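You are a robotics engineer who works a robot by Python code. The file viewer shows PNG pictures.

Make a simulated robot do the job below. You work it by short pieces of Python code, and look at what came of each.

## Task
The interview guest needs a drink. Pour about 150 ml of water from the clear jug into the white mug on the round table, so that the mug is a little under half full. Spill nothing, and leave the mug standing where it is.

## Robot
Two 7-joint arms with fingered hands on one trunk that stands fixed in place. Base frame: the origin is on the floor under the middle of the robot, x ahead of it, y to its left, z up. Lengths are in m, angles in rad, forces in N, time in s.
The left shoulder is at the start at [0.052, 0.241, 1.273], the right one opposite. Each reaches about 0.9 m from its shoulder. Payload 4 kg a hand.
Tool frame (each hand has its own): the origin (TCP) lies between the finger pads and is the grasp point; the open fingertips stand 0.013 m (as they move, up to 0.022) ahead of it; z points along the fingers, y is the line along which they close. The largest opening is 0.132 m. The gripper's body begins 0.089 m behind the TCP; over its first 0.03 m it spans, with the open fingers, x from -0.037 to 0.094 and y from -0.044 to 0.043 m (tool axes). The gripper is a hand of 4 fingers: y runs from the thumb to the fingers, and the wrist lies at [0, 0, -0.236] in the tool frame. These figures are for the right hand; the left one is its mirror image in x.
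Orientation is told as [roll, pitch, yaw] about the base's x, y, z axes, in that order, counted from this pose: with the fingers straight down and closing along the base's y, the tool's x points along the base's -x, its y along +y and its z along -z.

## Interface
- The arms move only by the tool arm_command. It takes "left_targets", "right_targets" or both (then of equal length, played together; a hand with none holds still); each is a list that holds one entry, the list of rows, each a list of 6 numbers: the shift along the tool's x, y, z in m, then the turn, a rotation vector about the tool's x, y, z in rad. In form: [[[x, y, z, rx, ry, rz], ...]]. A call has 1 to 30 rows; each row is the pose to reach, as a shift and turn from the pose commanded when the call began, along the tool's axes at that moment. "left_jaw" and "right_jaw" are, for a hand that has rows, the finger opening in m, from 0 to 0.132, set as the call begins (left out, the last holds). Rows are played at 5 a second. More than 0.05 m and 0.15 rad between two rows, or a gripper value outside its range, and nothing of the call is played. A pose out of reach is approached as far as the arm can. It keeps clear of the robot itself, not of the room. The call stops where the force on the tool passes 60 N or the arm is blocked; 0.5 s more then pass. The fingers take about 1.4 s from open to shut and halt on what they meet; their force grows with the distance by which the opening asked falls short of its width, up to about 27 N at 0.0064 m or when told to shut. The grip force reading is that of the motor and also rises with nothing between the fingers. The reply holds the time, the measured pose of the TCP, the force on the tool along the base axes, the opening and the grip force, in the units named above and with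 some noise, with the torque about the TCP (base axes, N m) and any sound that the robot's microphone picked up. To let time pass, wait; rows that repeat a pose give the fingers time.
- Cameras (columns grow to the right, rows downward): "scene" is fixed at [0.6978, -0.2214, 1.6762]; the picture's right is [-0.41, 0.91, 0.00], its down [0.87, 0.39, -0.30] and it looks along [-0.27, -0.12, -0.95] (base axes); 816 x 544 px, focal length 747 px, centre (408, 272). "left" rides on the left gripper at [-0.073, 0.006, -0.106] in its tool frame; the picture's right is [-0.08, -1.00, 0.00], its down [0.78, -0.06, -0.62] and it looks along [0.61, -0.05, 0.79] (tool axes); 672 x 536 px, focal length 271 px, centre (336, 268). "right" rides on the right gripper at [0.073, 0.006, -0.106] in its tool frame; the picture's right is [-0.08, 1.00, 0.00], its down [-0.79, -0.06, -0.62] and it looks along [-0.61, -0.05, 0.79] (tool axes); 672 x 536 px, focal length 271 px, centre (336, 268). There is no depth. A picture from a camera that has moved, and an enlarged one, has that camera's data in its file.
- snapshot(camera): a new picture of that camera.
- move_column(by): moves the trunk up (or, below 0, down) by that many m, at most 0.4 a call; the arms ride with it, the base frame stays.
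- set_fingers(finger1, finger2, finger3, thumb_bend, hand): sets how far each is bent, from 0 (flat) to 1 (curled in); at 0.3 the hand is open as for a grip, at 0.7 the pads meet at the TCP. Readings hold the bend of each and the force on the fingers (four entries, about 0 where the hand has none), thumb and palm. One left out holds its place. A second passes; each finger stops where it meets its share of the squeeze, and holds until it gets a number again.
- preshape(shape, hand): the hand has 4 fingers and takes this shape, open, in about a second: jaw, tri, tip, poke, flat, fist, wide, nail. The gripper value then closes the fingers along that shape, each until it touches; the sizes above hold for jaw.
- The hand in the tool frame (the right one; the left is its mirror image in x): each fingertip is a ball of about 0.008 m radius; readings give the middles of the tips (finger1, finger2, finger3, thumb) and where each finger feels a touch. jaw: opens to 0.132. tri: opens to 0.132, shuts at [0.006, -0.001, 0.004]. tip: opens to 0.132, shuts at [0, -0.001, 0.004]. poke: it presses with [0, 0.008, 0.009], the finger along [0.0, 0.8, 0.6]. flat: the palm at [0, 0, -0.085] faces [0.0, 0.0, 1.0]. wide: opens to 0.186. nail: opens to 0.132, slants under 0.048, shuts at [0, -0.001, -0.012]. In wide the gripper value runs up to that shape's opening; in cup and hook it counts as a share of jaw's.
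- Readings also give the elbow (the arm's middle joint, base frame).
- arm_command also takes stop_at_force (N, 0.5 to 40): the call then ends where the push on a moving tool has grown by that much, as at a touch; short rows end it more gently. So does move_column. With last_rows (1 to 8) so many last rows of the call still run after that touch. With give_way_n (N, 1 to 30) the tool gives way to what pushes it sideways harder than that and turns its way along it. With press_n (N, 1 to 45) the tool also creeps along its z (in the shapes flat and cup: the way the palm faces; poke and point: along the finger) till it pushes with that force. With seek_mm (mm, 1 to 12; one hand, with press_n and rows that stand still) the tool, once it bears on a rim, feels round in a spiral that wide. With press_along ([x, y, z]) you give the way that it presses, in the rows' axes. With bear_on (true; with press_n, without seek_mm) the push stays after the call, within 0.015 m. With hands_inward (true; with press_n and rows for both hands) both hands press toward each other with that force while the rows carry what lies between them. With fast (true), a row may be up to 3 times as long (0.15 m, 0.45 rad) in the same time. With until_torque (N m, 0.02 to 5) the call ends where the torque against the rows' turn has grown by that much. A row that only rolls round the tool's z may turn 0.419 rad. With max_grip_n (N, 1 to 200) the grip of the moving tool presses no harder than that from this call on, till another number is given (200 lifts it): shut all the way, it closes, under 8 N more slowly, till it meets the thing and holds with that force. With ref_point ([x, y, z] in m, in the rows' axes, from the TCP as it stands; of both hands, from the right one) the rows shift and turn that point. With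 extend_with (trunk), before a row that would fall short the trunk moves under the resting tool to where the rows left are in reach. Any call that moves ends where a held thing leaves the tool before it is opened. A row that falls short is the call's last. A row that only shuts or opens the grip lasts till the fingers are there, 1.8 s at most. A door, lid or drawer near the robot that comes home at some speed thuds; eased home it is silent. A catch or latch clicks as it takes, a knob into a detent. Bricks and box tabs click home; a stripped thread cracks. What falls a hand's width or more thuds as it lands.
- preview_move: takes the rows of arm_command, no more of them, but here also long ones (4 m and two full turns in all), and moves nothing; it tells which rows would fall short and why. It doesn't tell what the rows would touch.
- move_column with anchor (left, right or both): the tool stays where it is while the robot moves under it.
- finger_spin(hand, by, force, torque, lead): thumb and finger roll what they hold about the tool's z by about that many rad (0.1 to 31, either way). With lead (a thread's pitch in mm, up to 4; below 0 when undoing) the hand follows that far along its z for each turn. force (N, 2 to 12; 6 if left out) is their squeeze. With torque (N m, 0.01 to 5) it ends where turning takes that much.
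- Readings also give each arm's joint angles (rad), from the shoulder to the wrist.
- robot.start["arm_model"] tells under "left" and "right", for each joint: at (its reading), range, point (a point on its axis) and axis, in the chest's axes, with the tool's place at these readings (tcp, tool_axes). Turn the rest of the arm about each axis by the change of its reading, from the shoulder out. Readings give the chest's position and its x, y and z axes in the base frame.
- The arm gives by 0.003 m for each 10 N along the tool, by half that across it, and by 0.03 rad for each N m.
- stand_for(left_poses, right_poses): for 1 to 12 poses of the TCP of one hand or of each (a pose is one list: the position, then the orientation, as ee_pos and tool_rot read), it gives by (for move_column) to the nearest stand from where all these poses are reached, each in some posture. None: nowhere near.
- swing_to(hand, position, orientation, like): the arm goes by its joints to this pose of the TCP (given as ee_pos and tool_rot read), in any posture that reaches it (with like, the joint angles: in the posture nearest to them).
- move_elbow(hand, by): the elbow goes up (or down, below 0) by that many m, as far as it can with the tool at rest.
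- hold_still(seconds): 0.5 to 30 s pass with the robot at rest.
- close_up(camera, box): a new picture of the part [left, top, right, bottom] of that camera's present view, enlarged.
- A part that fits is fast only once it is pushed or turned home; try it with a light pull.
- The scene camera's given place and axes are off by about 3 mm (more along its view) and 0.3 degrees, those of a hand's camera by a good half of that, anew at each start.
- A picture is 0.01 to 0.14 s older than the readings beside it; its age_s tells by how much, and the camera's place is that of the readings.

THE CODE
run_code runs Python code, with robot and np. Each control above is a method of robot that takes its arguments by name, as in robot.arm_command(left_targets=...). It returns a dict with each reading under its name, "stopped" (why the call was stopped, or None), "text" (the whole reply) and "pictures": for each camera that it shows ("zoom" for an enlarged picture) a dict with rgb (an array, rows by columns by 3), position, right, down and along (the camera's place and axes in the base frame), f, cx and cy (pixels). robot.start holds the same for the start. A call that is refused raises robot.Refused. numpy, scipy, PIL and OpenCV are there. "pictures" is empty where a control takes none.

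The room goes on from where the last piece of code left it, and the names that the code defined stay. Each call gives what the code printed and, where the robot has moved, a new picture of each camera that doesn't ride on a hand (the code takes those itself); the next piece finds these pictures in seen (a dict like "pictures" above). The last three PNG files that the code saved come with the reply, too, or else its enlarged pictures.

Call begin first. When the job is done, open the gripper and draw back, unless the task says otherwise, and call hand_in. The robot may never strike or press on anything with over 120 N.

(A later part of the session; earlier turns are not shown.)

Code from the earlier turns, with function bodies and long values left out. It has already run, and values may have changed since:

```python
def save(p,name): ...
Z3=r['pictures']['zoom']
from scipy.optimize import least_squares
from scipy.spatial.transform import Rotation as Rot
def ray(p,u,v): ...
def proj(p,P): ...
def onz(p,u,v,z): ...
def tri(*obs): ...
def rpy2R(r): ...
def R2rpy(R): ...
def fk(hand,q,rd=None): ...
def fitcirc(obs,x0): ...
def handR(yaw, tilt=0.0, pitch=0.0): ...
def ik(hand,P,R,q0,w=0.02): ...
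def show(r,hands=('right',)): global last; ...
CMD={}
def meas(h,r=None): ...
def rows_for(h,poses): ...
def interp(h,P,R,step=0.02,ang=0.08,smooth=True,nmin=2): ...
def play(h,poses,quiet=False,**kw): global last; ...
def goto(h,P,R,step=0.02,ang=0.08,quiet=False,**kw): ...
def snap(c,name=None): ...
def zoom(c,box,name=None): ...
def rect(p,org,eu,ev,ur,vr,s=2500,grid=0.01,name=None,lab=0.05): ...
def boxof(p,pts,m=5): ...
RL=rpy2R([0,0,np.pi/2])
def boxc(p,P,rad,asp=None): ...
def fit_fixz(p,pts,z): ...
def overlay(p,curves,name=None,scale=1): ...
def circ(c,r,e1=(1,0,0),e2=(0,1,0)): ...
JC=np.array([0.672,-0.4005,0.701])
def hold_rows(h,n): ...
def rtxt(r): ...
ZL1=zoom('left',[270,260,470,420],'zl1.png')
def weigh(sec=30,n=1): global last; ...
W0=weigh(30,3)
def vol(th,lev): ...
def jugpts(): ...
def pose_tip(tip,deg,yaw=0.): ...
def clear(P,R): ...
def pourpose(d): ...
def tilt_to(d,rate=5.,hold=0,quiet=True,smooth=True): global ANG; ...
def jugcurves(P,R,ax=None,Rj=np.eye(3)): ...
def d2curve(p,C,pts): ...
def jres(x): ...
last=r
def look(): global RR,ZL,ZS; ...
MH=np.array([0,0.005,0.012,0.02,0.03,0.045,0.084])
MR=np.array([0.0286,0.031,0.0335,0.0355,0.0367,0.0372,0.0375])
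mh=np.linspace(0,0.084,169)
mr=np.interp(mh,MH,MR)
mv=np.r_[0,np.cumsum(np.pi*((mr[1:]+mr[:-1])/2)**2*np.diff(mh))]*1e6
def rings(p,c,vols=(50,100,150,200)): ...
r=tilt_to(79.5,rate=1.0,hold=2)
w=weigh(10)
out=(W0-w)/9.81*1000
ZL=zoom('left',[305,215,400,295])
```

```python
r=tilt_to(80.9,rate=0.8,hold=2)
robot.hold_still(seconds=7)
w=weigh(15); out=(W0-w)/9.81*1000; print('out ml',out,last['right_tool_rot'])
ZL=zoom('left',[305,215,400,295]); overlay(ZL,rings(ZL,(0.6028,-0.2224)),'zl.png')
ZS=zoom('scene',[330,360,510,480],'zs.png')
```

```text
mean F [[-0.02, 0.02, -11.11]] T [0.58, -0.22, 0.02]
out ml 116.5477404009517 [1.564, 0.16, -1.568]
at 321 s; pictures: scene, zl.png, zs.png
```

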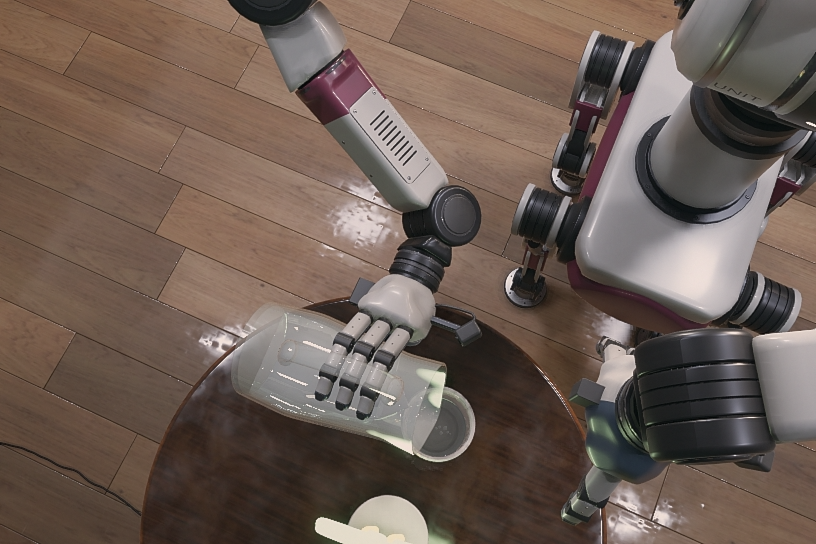

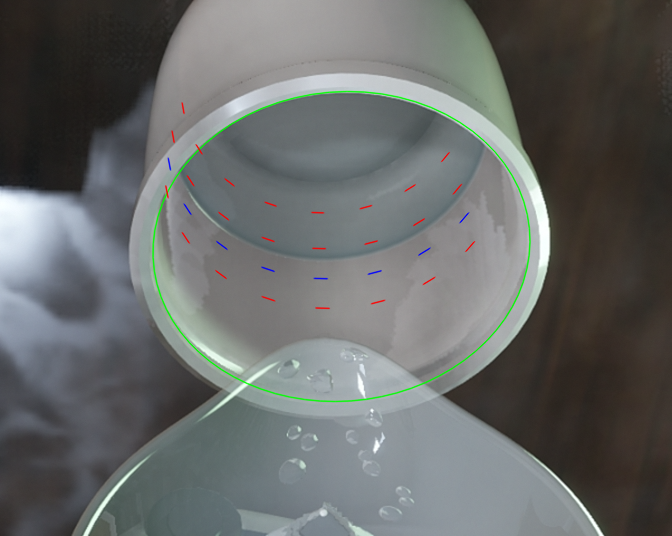

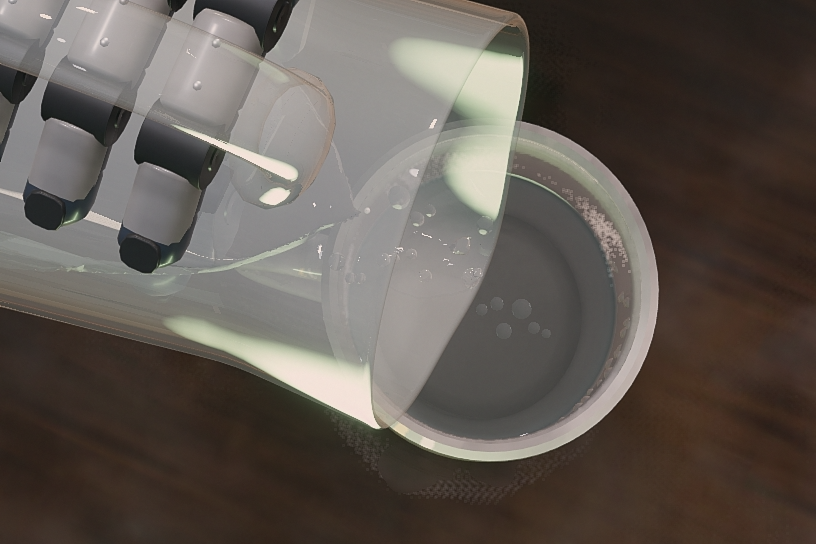

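```python
r=tilt_to(81.9,rate=0.8,hold=2)
robot.hold_still(seconds=7)
w=weigh(15); out=(W0-w)/9.81*1000; print('out ml',out,last['right_tool_rot'])
ZL=zoom('left',[305,215,400,295]); overlay(ZL,rings(ZL,(0.6028,-0.2224)),'zl.png')
ZS=zoom('scene',[330,360,510,480],'zs.png')
```

```text
mean F [[0.0, -0.05, -10.95]] T [0.55, -0.2, 0.0]
out ml 132.8576282704726 [1.563, 0.141, -1.57]
at 345 s; pictures: scene, zl.png, zs.png
```

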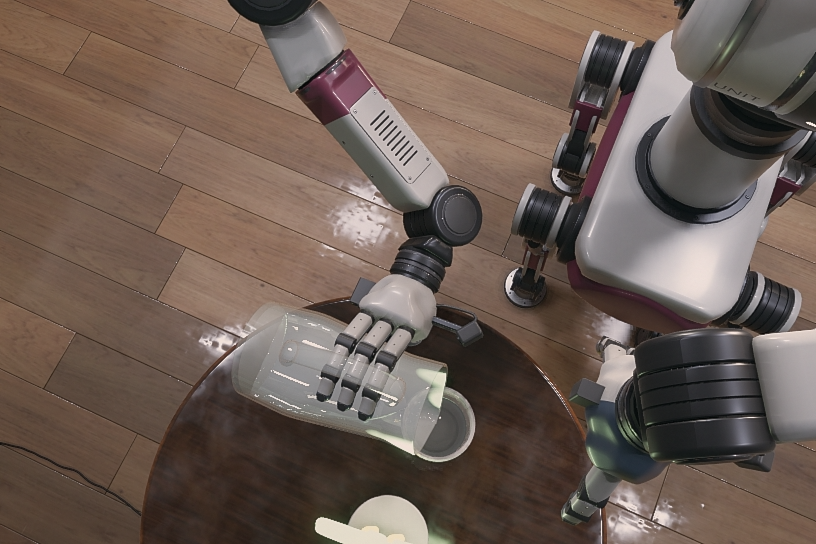

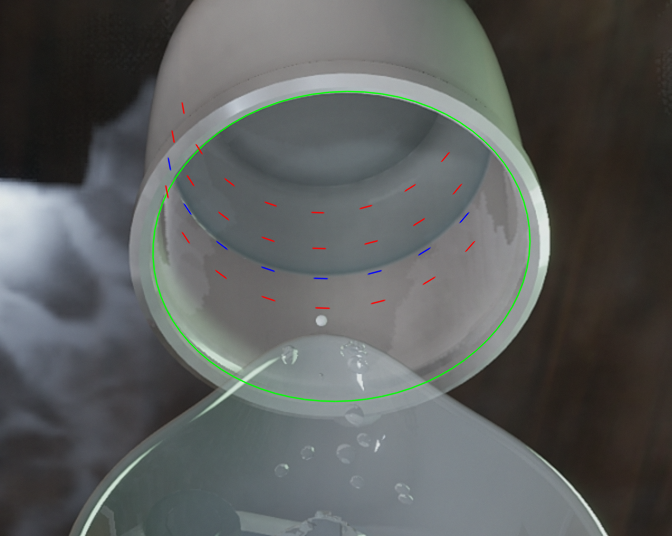

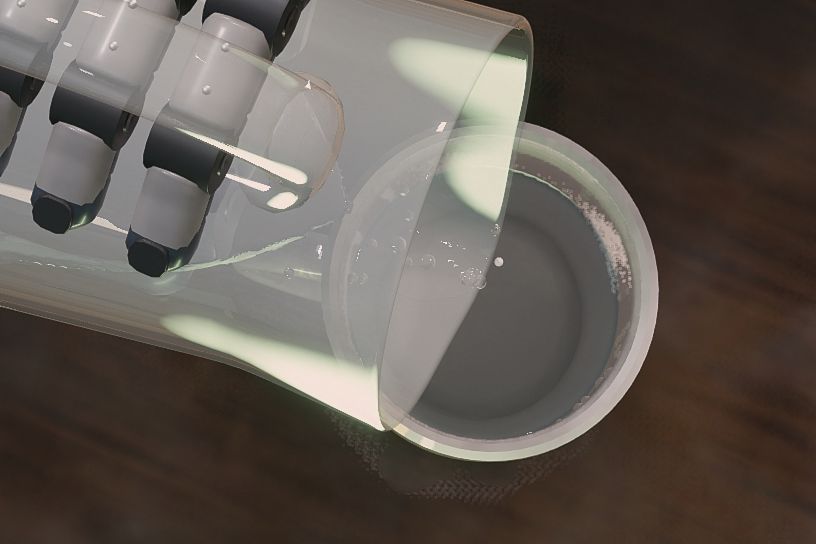

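```python
w=weigh(30,2); out=(W0-w)/9.81*1000; print('out ml',out,last['right_tool_rot'])
ZL=zoom('left',[305,215,400,295]); overlay(ZL,rings(ZL,(0.6028,-0.2224)),'zl.png')
```

```text
mean F [[0.01, -0.02, -10.9], [0.05, 0.05, -10.93]] T [0.56, -0.2, 0.01]
out ml 136.42541624193032 [1.563, 0.141, -1.57]
at 405 s; pictures: scene, zl.png
```

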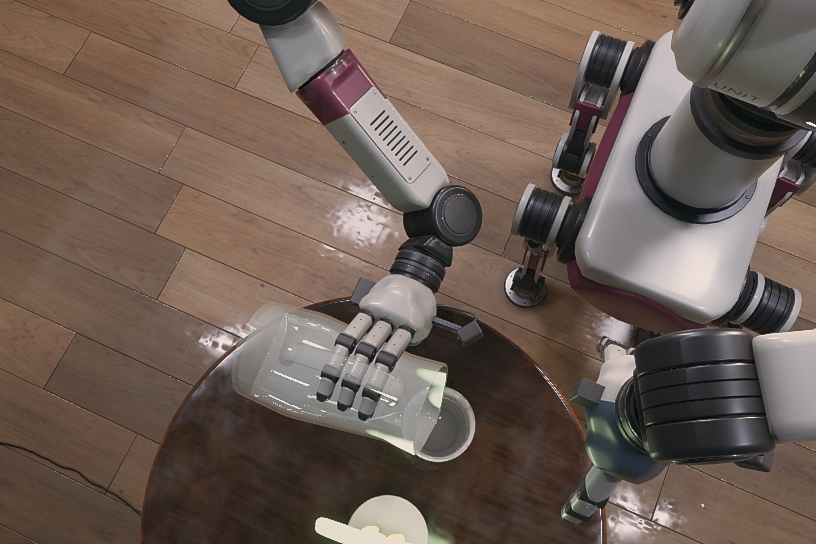

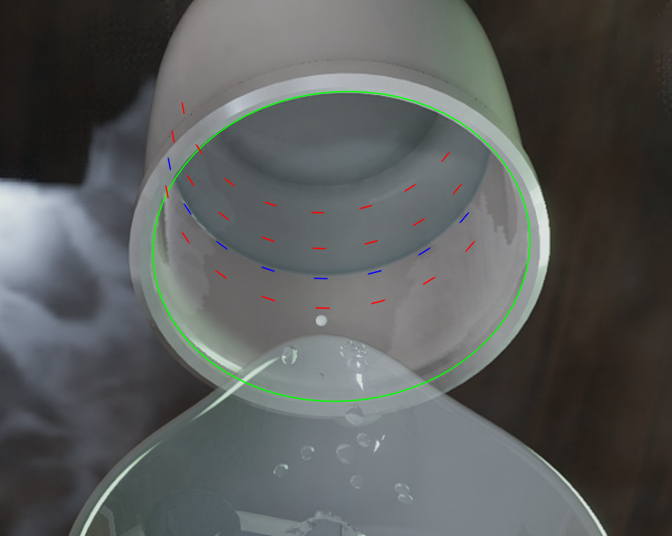

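```python
r=tilt_to(82.38,rate=0.6,hold=2)
robot.hold_still(seconds=8)
w=weigh(30); out=(W0-w)/9.81*1000; print('out ml',out,last['right_tool_rot'])
ZL=zoom('left',[305,215,400,295]); overlay(ZL,rings(ZL,(0.6028,-0.2224)),'zl.png')
ZS=zoom('scene',[330,360,510,480],'zs.png')
```

```text
mean F [[-0.04, 0.02, -10.71]] T [0.54, -0.24, 0.01]
out ml 157.3224600747538 [1.567, 0.132, -1.568]
at 444 s; pictures: scene, zl.png, zs.png
```

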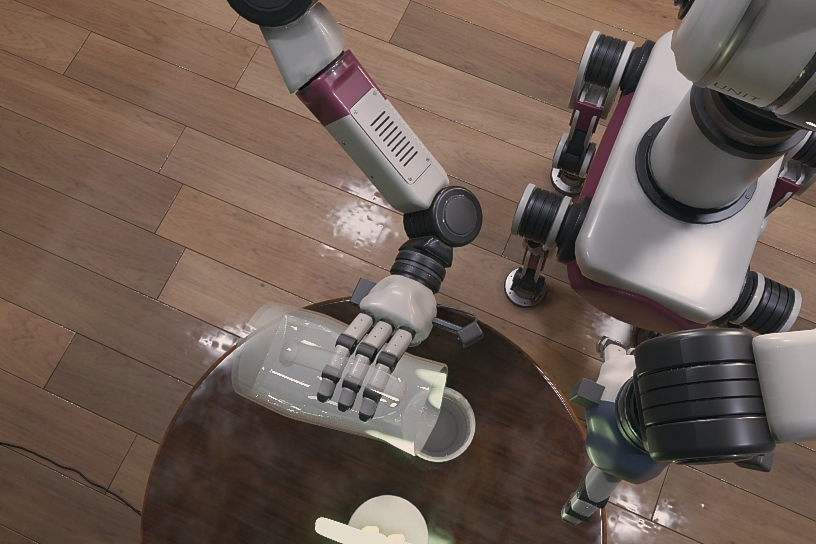

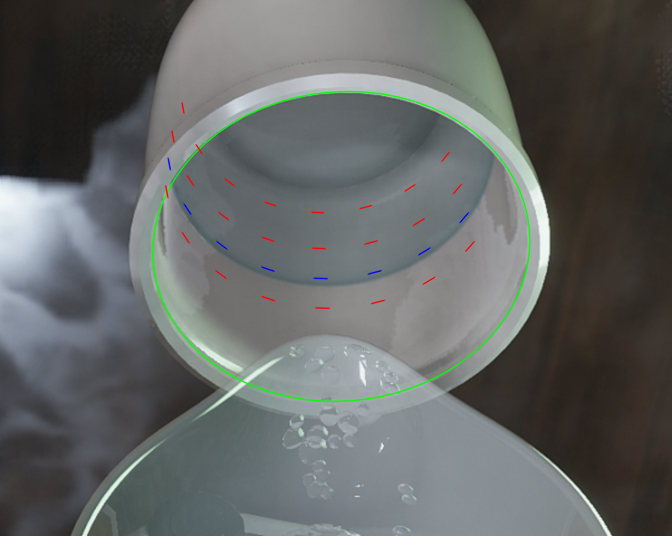

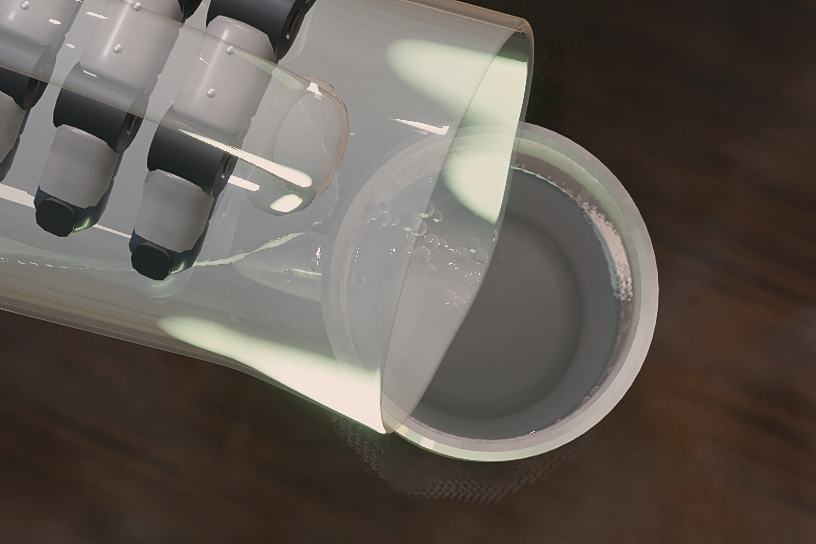

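```python
r=tilt_to(72,rate=2.5); r=tilt_to(58,rate=3.5); robot.hold_still(seconds=4)
ZL=zoom('left',[290,210,420,330],'zl.png')
r=tilt_to(30,rate=5); r=tilt_to(0,rate=5); rtxt(r)
w=weigh(30,2); print('out ml',(W0-w)/9.81*1000)
RR=snap('right','rr.png')
ZS2=zoom('scene',[190,270,490,470],'zs.png')
```

```text
t: 469.0
right_ee_pos: [0.633, -0.3898, 0.8872]
right_tool_rot: [1.198, 1.564, -1.939]
right_contact_force: [-1.0, 1.0, -10.8]
right_torque: [0.12, -0.18, 0.01]
right_gripper_width: 0.0855
right_gripper_force: 26.5
right_shape: jaw
right_bend: [0.46, 0.44, 0.42, 0.43]
right_finger forces: [12.4, 12.2, 13.8, 0.0, 36.3, 0.1]
right_fingertips: [[0.0225, 0.0481, 0.0052], [-0.0002, 0.0501, 0.0049], [-0.0227, 0.0539, 0.0051], [0.0003, -0.0533, 0.0015]]
right_touch: [[0.0222, 0.047, -0.0056], [-0.0009, 0.0491, -0.0041], [-0.0242, 0.0512, -0.001], [-0.0007, -0.0493, -0.0236]]
right_joint angles: [1.632, 1.414, 1.127, 2.145, -0.871, 0.981, 0.66]
right_elbow: [0.2048, -0.5735, 1.0627]
right joints allow a turn about the tool's z of: [2.269, -3.665]
mean F [[0.02, -0.01, -10.73], [0.02, 0.0, -10.7]] T [0.09, -0.22, 0.03]
out ml 156.81277607883138
at 529 s; pictures: scene, zl.png, rr.png, zs.png
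```

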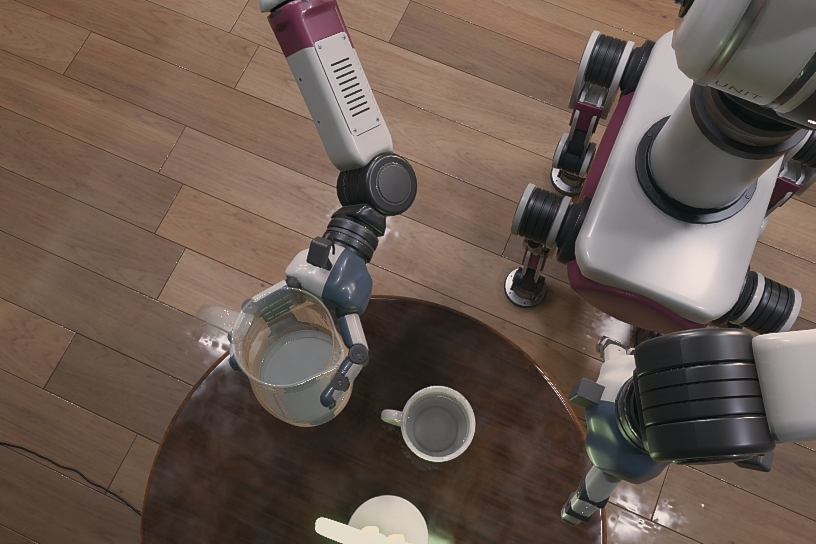

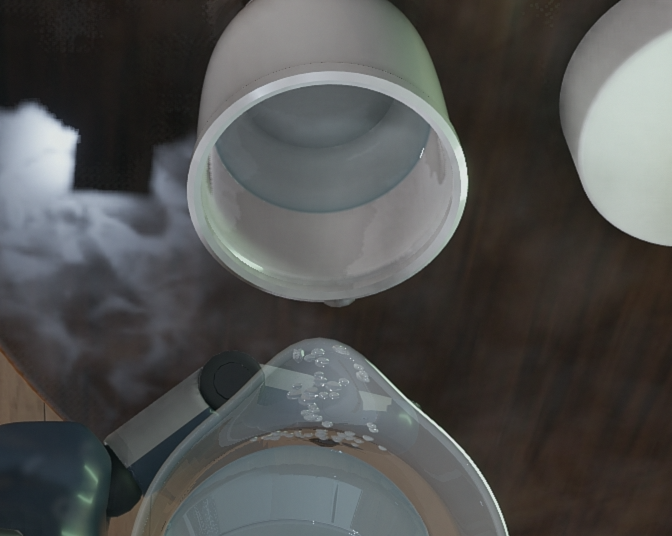

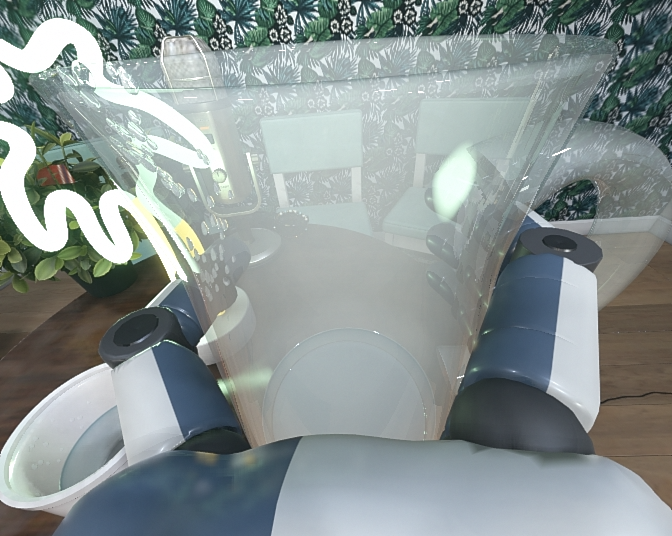

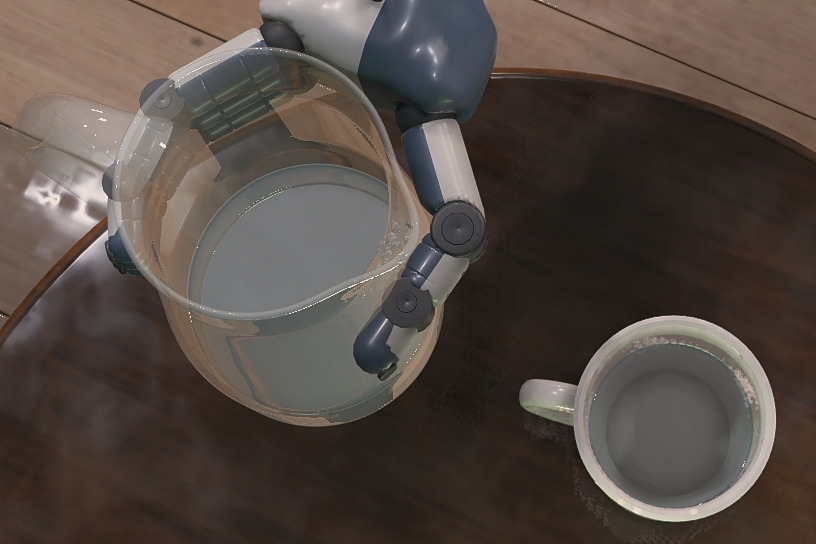

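```python
r=goto('right',[0.693,-0.3995,0.875],handR(0),step=0.008)
P,R=meas('right')
ZS2=zoom('scene',[150,310,360,490],'zs.png')
ZL2=zoom('left',[280,270,480,430],'zl.png')
RR=snap('right','rr.png')
```

```text
t 531.7 stopped None
right pos [0.6946, -0.3996, 0.8717] rot [0.186, 1.565, -2.953] F [-0.5, 0.1, -10.2] T [0.13, -0.25, -0.01] w 0.0855 gf 27.3 q [1.599, 1.279, 1.204, 1.929, -0.841, 0.904, 0.728] elbow [0.2447, -0.5628, 1.0506]
err [ 0.0016 -0.0001 -0.0033] [-0.0011  0.0057  0.0026]
["right joints allow a turn about the tool's z of: [2.269, -5.411]"]
at 532 s; pictures: scene, zs.png, zl.png, rr.png
```

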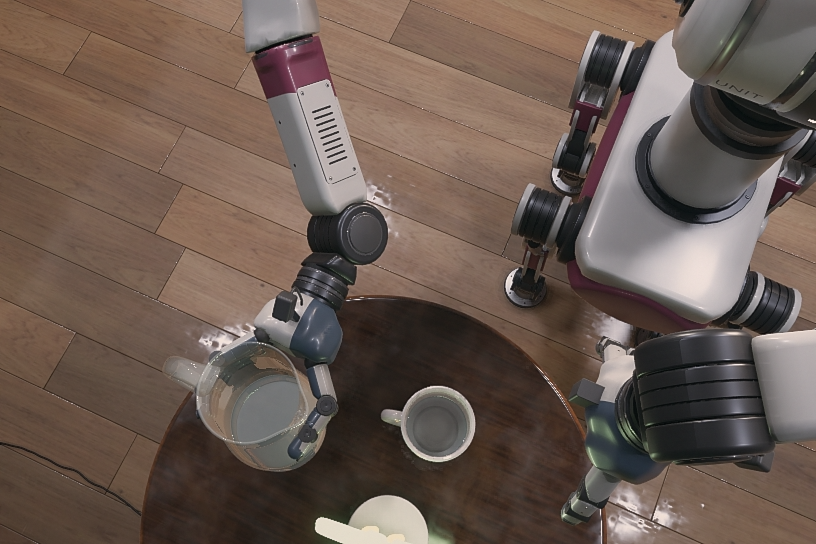

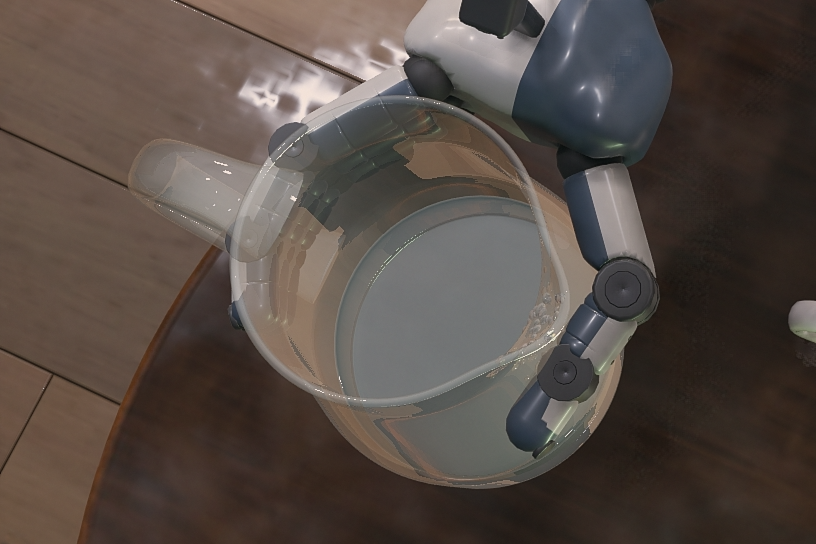

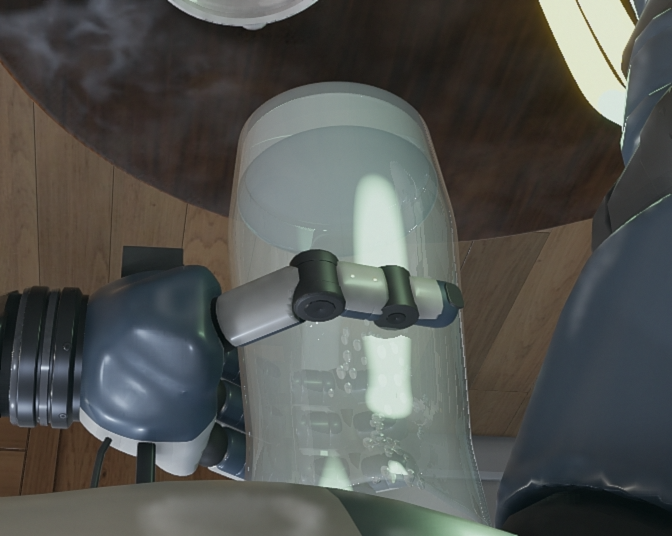

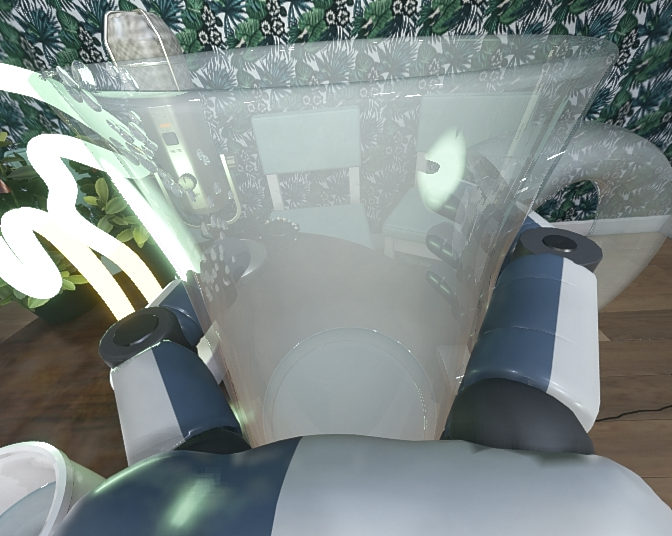

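```python
OH=np.array([0,0.005,0.02,0.04,0.055,0.075,0.1,0.13,0.15,0.17,0.19,0.21]);OR=np.array([0.052,0.0545,0.0575,0.0592,0.0595,0.0583,0.0555,0.0515,0.049,0.0472,0.0475,0.0505])
def sil(p,pts,c,Rj):
    out=[]
    for u,v in pts:
        o,d=ray(p,u,v); t0=(c+[0,0,0.1]-o)@d; ts=t0+np.linspace(-0.16,0.16,1601)
        Q=(o+ts[:,None]*d-c)@Rj; rho=np.hypot(Q[:,0],Q[:,1]); h=Q[:,2]
        sd=np.maximum(np.maximum(rho-np.interp(h,OH,OR),-h),h-0.21); out.append(sd.min())
    return out
def rimd(p,pts,c,Rj):
    out=[]
    n=Rj[:,2]; cc=c+0.209*n
    for u,v in pts:
        o,d=ray(p,u,v); Q=o+d*((cc-o)@n)/(d@n); out.append(np.linalg.norm(Q-cc)-0.0505)
    return out
def fitjug(sils,rims,x0):
    def f(x):
        c=x[:3];Rj=Rot.from_rotvec([x[3],x[4],0]).as_matrix();o=[]
        for p,pts in sils:o+=sil(p,pts,c,Rj)
        for p,pts in rims:o+=rimd(p,pts,c,Rj)
        return np.array(o)*1000
    s=least_squares(f,x0,diff_step=None,x_scale=[.001,.001,.001,.01,.01],jac=lambda x:np.array([(f(x+e)-f(x-e))/(2*e.sum()) for e in np.diag([3e-4,3e-4,3e-4,3e-3,3e-3])]).T)
    print(s.x[:3],np.degrees(s.x[3:]),s.fun.round(1)); return s.x
xa=fitjug([(Z3,[(716,310),(530,507),(680,190),(650,455),(420,478)]),(ZL1,[(263,140),(260,200),(281,370),(370,71),(300,87),(432,105),(468,195),(490,350)])],[(Z3,[(235,280),(450,59),(400,447),(290,130),(280,388)])],[*JC,0,0])
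xb=fitjug([(ZS2,[(480,488),(380,462),(335,420),(600,425),(560,200)]),(ZL2,[(230,200),(238,135),(335,81),(270,98),(400,97),(432,140),(455,220),(468,380),(246,440)])],[(ZS2,[(229,265),(405,96),(375,407),(275,155),(272,368),(480,125)])],[0.675,-0.4,0.73,0,0])
```

```text
[ 0.6735 -0.4037  0.6963] [ 0.0915 -0.2652] [-0.5 -2.2  2.7 -3.2 -2.3 -1.2 -3.   0.4  1.7  0.6  1.6  1.3  3.   0.4  1.2 -0.4  0.1 -0. ]
[ 0.6765 -0.3993  0.7318] [ 2.4713 -2.8134] [-2.  -0.5  0.1 -1.5  0.3 -1.   1.2  0.4  0.5  1.1  0.9  1.4  2.8  1.2  0.3  1.2 -0.3 -0.2 -0.  -0.2]
at 532 s; pictures: none, as the robot has not moved
```

```python
Pc,Rc=CMD['right']
dR=Rot.from_rotvec([xa[3]-xb[3],xa[4]-xb[4],0]).as_matrix()
base_now=JC+(xb[:3]-xa[:3])
base_goal=JC+[0,0,0.012]
Pn=base_goal+dR@(Pc-base_now); Rn=dR@Rc; print(Pn)
r=goto('right',Pn,Rn,step=0.004,ang=0.015)
r=robot.hold_still(seconds=2); last=r; print(r['right_mean force'])
r=play('right',interp('right',Pn-[0,0,0.022],Rn,step=0.001,smooth=False),stop_at_force=5)
r=robot.hold_still(seconds=3); last=r; rtxt(r)
ZS2=zoom('scene',[150,310,360,490],'zs.png')
ZL2=zoom('left',[270,260,470,420],'zl.png')
```

```text
[ 0.6962 -0.3982  0.8505]
t 533.8 stopped None
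right pos [0.6972, -0.3978, 0.8481] rot [0.667, 1.507, -2.471] F [-0.3, -0.2, -10.3] T [0.14, -0.27, 0.02] w 0.0856 gf 26.7 q [1.588, 1.246, 1.182, 1.894, -0.824, 0.899, 0.698] elbow [0.2553, -0.5566, 1.0463]
err [ 0.001   0.0004 -0.0024] [0.0021 0.0057 0.0034]
["right joints allow a turn about the tool's z of: [2.443, -5.236]"]
[0.16, -0.04, -10.63]
STOPPED stopped in row 17 (right hand): the force on the tool changed by as much as was asked; the commanded pose now lies on the row's line, as far along as the tool got
t 539.8 stopped stopped in row 17 (right hand): the force on the tool changed by as much as was asked; the commanded pose now lies on the row's line, as far along as the tool got
right pos [0.6971, -0.3971, 0.8346] rot [0.644, 1.506, -2.493] F [1.0, -1.0, -7.2] T [0.1, -0.16, 0.03] w 0.0856 gf 27.1 q [1.569, 1.223, 1.169, 1.861, -0.848, 0.913, 0.73] elbow [0.2596, -0.5524, 1.0404]
err [0.0009 0.0011 0.0061] [0.0026 0.0073 0.0044]
["right joints allow a turn about the tool's z of: [2.443, -5.236]", "stopped in row 17 (right hand): the force on the tool changed by as much as was asked; the commanded pose now lies on the row's line, as far along as the tool got"]
t: 542.8
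right_ee_pos: [0.6972, -0.3986, 0.835]
right_tool_rot: [0.626, 1.507, -2.511]
right_contact_force: [1.2, -0.3, -9.1]
right_mean force: [0.9, -0.32, -7.81]
right_torque: [0.2, -0.26, -0.07]
right_gripper_width: 0.0856
right_gripper_force: 27.3
right_shape: jaw
right_bend: [0.46, 0.44, 0.42, 0.43]
right_finger forces: [12.5, 12.3, 13.4, 0.0, 36.4, 0.0]
right_fingertips: [[0.0225, 0.0481, 0.0052], [-0.0002, 0.0501, 0.0049], [-0.0227, 0.0539, 0.0051], [-0.0003, -0.0519, 0.0019]]
right_touch: [[0.0216, 0.0469, -0.0064], [-0.0007, 0.0496, -0.0029], [-0.0242, 0.0494, -0.0014], [-0.0008, -0.0498, -0.0229]]
right_joint angles: [1.567, 1.223, 1.171, 1.861, -0.85, 0.915, 0.733]
right_elbow: [0.2596, -0.5524, 1.0404]
at 543 s; pictures: scene, zs.png, zl.png
```

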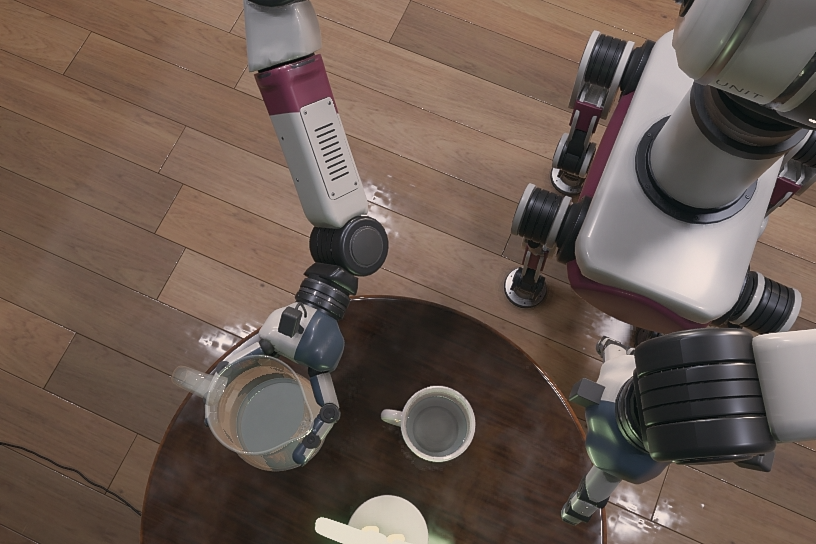

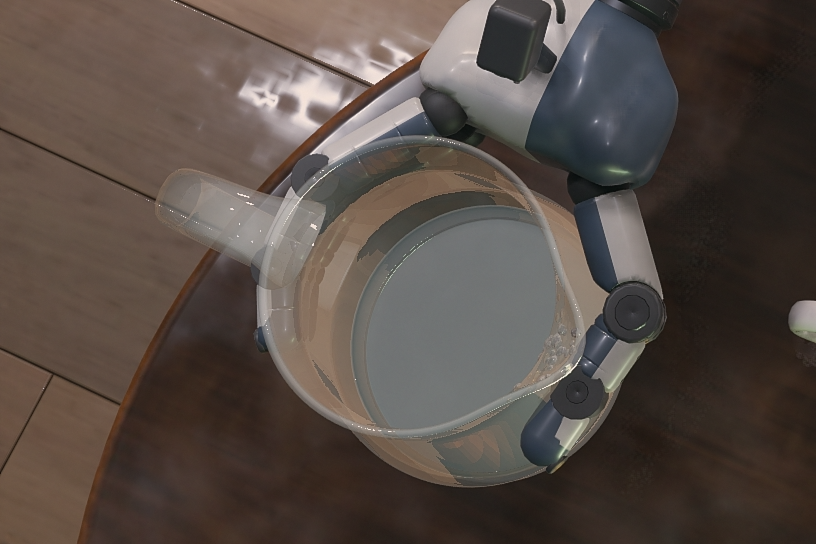

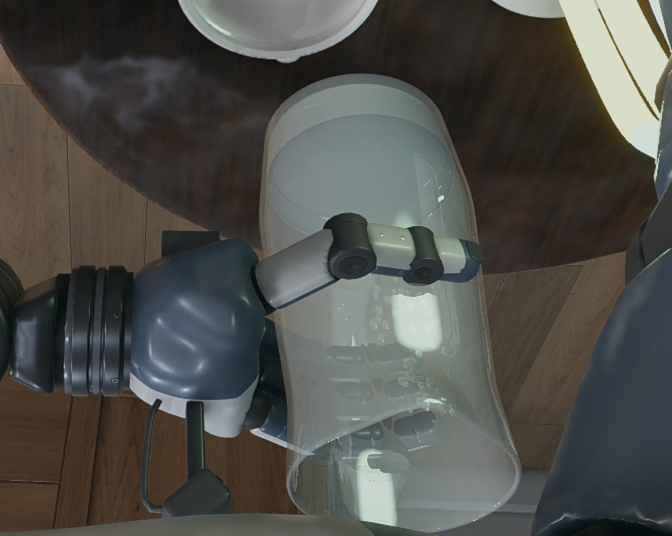

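```python
Pc,Rc=CMD['right']
r=play('right',[(Pc-[0,0,0.0005],Rc),(Pc-[0,0,0.001],Rc)]+[(Pc-[0,0,0.001],Rc)]*4,quiet=True); print(r.get('right_mean force'))
for g in (12,4):
    r=play('right',hold_rows('right',6),quiet=True,right_jaw=0.0,max_grip_n=g); print(g,r.get('right_mean force'),r['right_finger forces'])
for wd in (0.105,0.12):
    r=play('right',hold_rows('right',6),quiet=True,right_jaw=wd); print(wd,r.get('right_mean force'),r['right_finger forces'],r['right_gripper_width'])
rtxt(r)
ZS2=zoom('scene',[150,310,360,490],'zs.png')
RR=snap('right','rr.png')
```

```text
[0.84, -0.03, -8.55]
12 [0.42, -0.41, -8.86] [7.1, 6.5, 7.7, 0.0, 19.7, 0.0]
4 [0.17, -0.88, -8.06] [3.7, 3.2, 3.9, 0.1, 9.2, 0.0]
0.105 [0.17, -1.07, -1.25] [0.0, 0.0, 0.3, 0.0, 0.1, 0.0] 0.1065
0.12 [-0.37, -1.07, -0.18] [0.1, 0.0, 0.4, 0.0, 0.0, 0.0] 0.1208
t: 551.5
right_ee_pos: [0.6978, -0.3986, 0.8356]
right_tool_rot: [0.716, 1.507, -2.424]
right_contact_force: [1.0, 0.2, -0.1]
right_mean force: [-0.37, -1.07, -0.18]
right_torque: [0.01, 0.0, 0.03]
right_gripper_width: 0.1208
right_gripper_force: 0.2
right_shape: jaw
right_bend: [0.33, 0.34, 0.32, 0.33]
right_finger forces: [0.1, 0.0, 0.4, 0.0, 0.0, 0.0]
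right_fingertips: [[0.0225, 0.068, 0.0057], [0.0005, 0.0671, 0.0048], [-0.023, 0.0704, 0.0052], [0.0001, -0.0705, 0.0038]]
right_touch: [-, -, [-0.0232, 0.0404, -0.0591], -]
right_joint angles: [1.566, 1.222, 1.169, 1.855, -0.857, 0.915, 0.738]
right_elbow: [0.2594, -0.5535, 1.0406]
right joints allow a turn about the tool's z of: [2.443, -5.236]
at 551 s; pictures: scene, zs.png, rr.png
```

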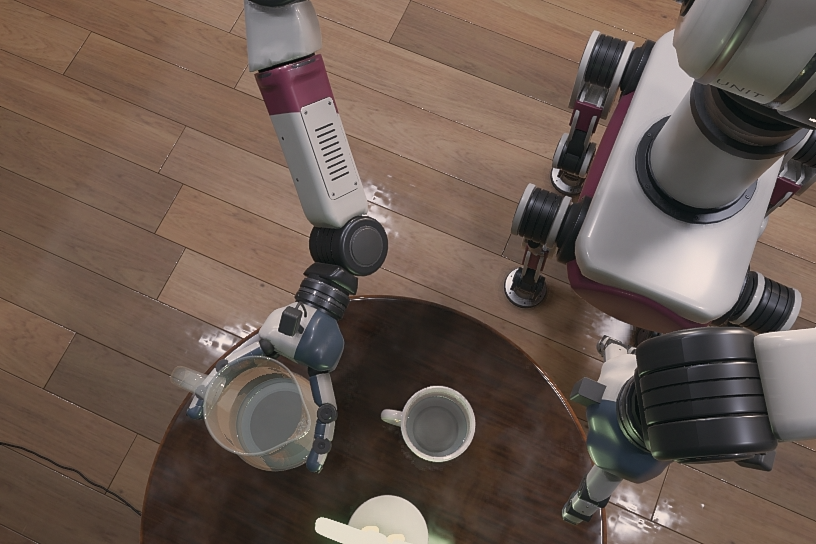

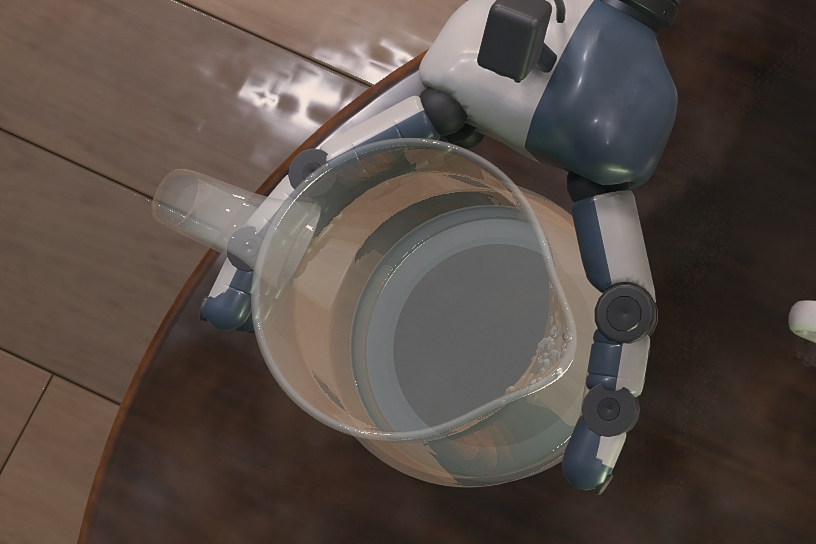

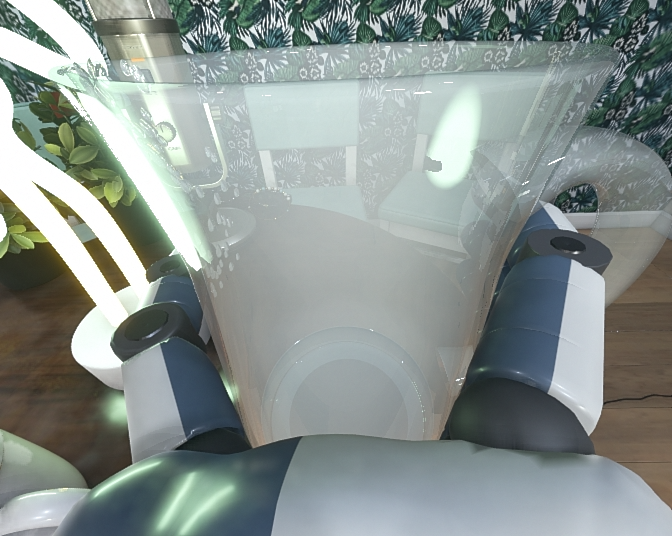

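```python
Pc,Rc=CMD['right']
r=goto('right',Pc+[-0.008,-0.0015,0],Rc,step=0.002,stop_at_force=2.5,right_jaw=0.12,max_grip_n=200); print(r['right_finger forces'])
if not r['stopped']:
    r=goto('right',Pc+[-0.055,-0.0015,0],Rc,step=0.004,stop_at_force=2.5); print(r['right_finger forces'])
ZS2=zoom('scene',[150,290,370,480],'zs.png')
```

```text
t 553.2 stopped None
right pos [0.6892, -0.4007, 0.8345] rot [0.716, 1.507, -2.424] F [-0.1, -0.1, -0.2] T [0.02, 0.02, 0.02] w 0.1202 gf 0.1 q [1.564, 1.239, 1.162, 1.876, -0.866, 0.923, 0.737] elbow [0.2566, -0.5563, 1.0402]
err [ 0.0001 -0.0021  0.0009] [-0.003  -0.0037 -0.0029]
["right joints allow a turn about the tool's z of: [2.443, -5.236]"]
[0.0, 0.0, 0.0, 0.1, 0.1, 0.1]
t 557.0 stopped None
right pos [0.6419, -0.3995, 0.8365] rot [0.712, 1.509, -2.427] F [-0.7, -0.2, 0.0] T [-0.02, 0.01, -0.01] w 0.1202 gf 0.1 q [1.543, 1.333, 1.122, 2.011, -0.92, 0.986, 0.719] elbow [0.2261, -0.5695, 1.049]
err [-0.0002 -0.0009  0.0029] [-0.0015 -0.005  -0.0019]
["right joints allow a turn about the tool's z of: [2.269, -3.84]"]
[0.1, 0.1, 0.0, 0.1, 0.1, 0.1]
at 557 s; pictures: scene, zs.png
```

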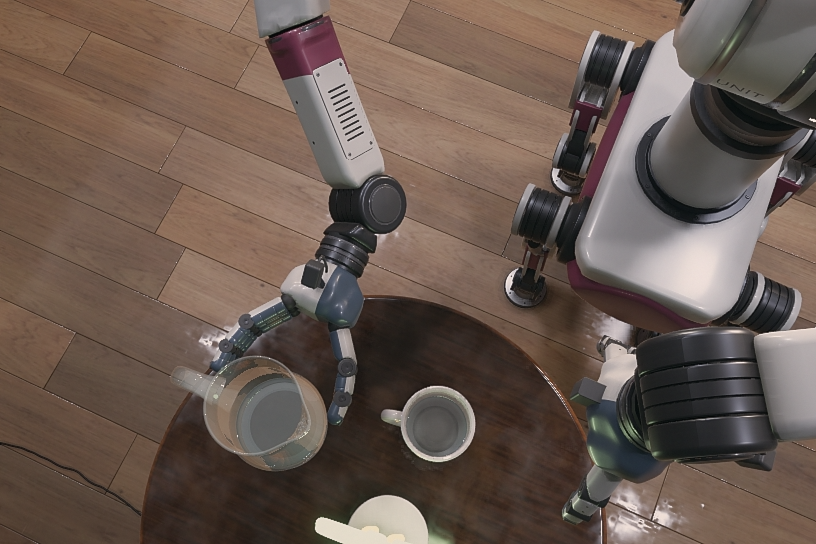

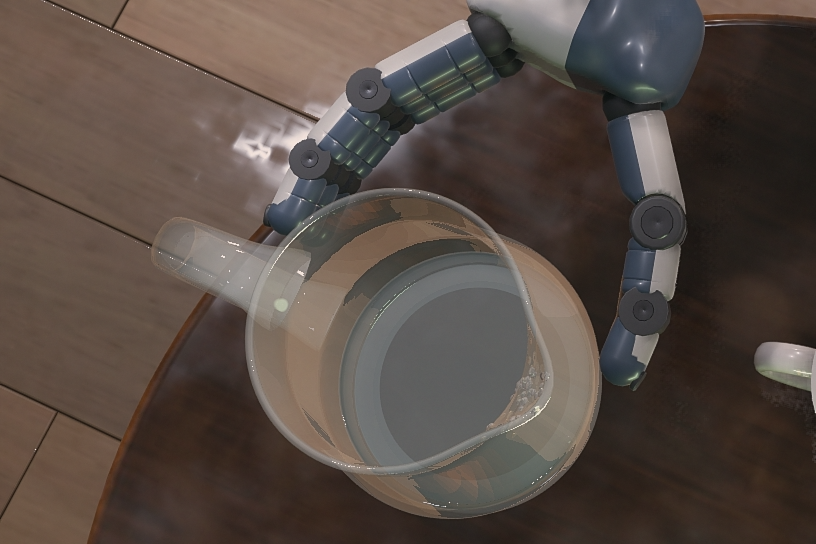

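```python
Pc,Rc=CMD['right']
r=goto('right',[0.57,-0.402,0.84],Rc,step=0.012,quiet=True)
r=goto('right',[0.48,-0.42,0.88],handR(0),step=0.02,right_jaw=0.132)
ZL=zoom('left',[305,215,400,295]); overlay(ZL,rings(ZL,(0.6028,-0.2224)),'zl.png')
r=goto('left',[0.52,-0.03,1.05],RL,step=0.02)
ZF=zoom('scene',[150,320,510,544],'zs.png')
RR=snap('right'); 
ZR=zoom('right',[60,60,460,380],'zr.png')
```

```text
t 561.5 stopped None
right pos [0.4799, -0.4217, 0.8801] rot [2.263, 1.566, -0.879] F [0.1, 0.2, 0.7] T [0.0, 0.0, -0.01] w 0.1318 gf 0.0 q [1.463, 1.775, 0.981, 2.377, -1.29, 1.063, 0.824] elbow [0.0809, -0.5818, 1.1006]
err [-0.0001 -0.0017  0.0001] [-0.0037 -0.0031 -0.0004]
["right joints allow a turn about the tool's z of: [2.094, -3.84]"]
t 563.7 stopped None
left pos [0.5175, -0.0287, 1.0483] rot [0.002, 0.001, 1.576] F [0.3, 0.2, -0.1] T [0.01, -0.01, 0.04] w 0.1316 gf 0.2 q [2.663, 0.126, 1.173, 1.569, 2.356, 1.375, 1.203] elbow [0.3865, 0.2556, 1.3255]
err [-0.0025  0.0013 -0.0017] [-0.001   0.002   0.0052]
["left joints allow a turn about the tool's z of: [4.363, -2.094]"]
at 564 s; pictures: scene, zl.png, zs.png, zr.png
```

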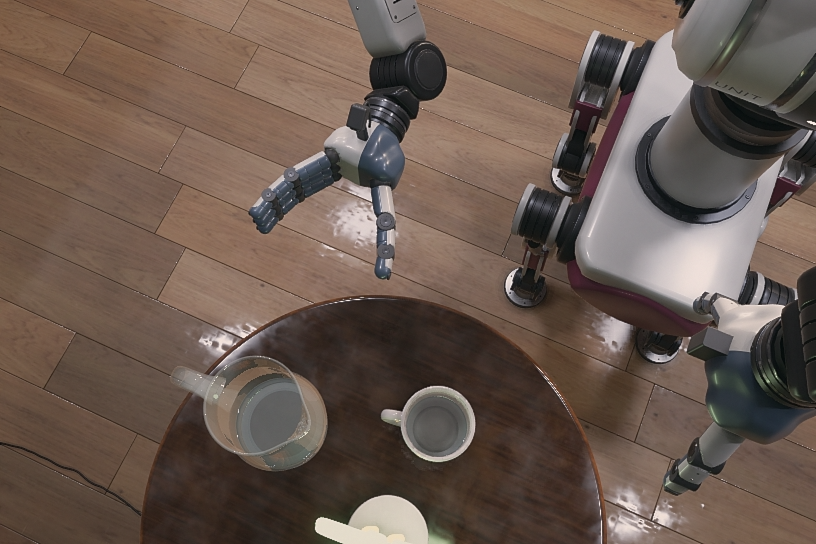

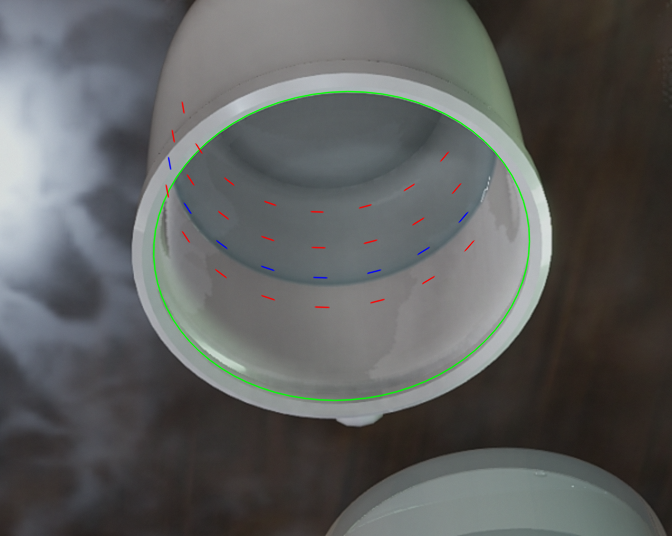

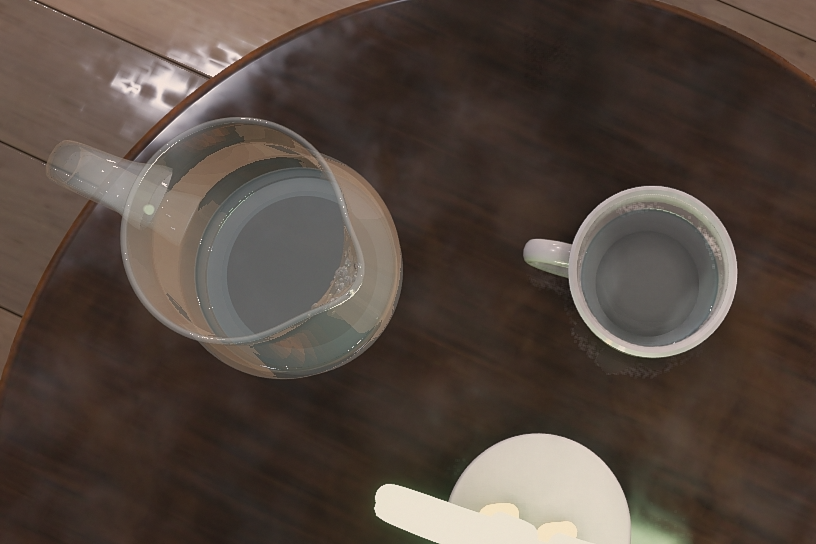

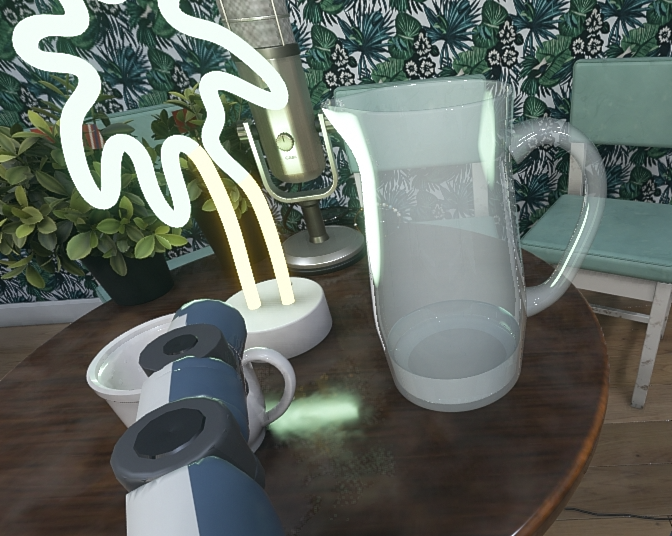

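Request:
hand_in()

```text
Handed in.
```

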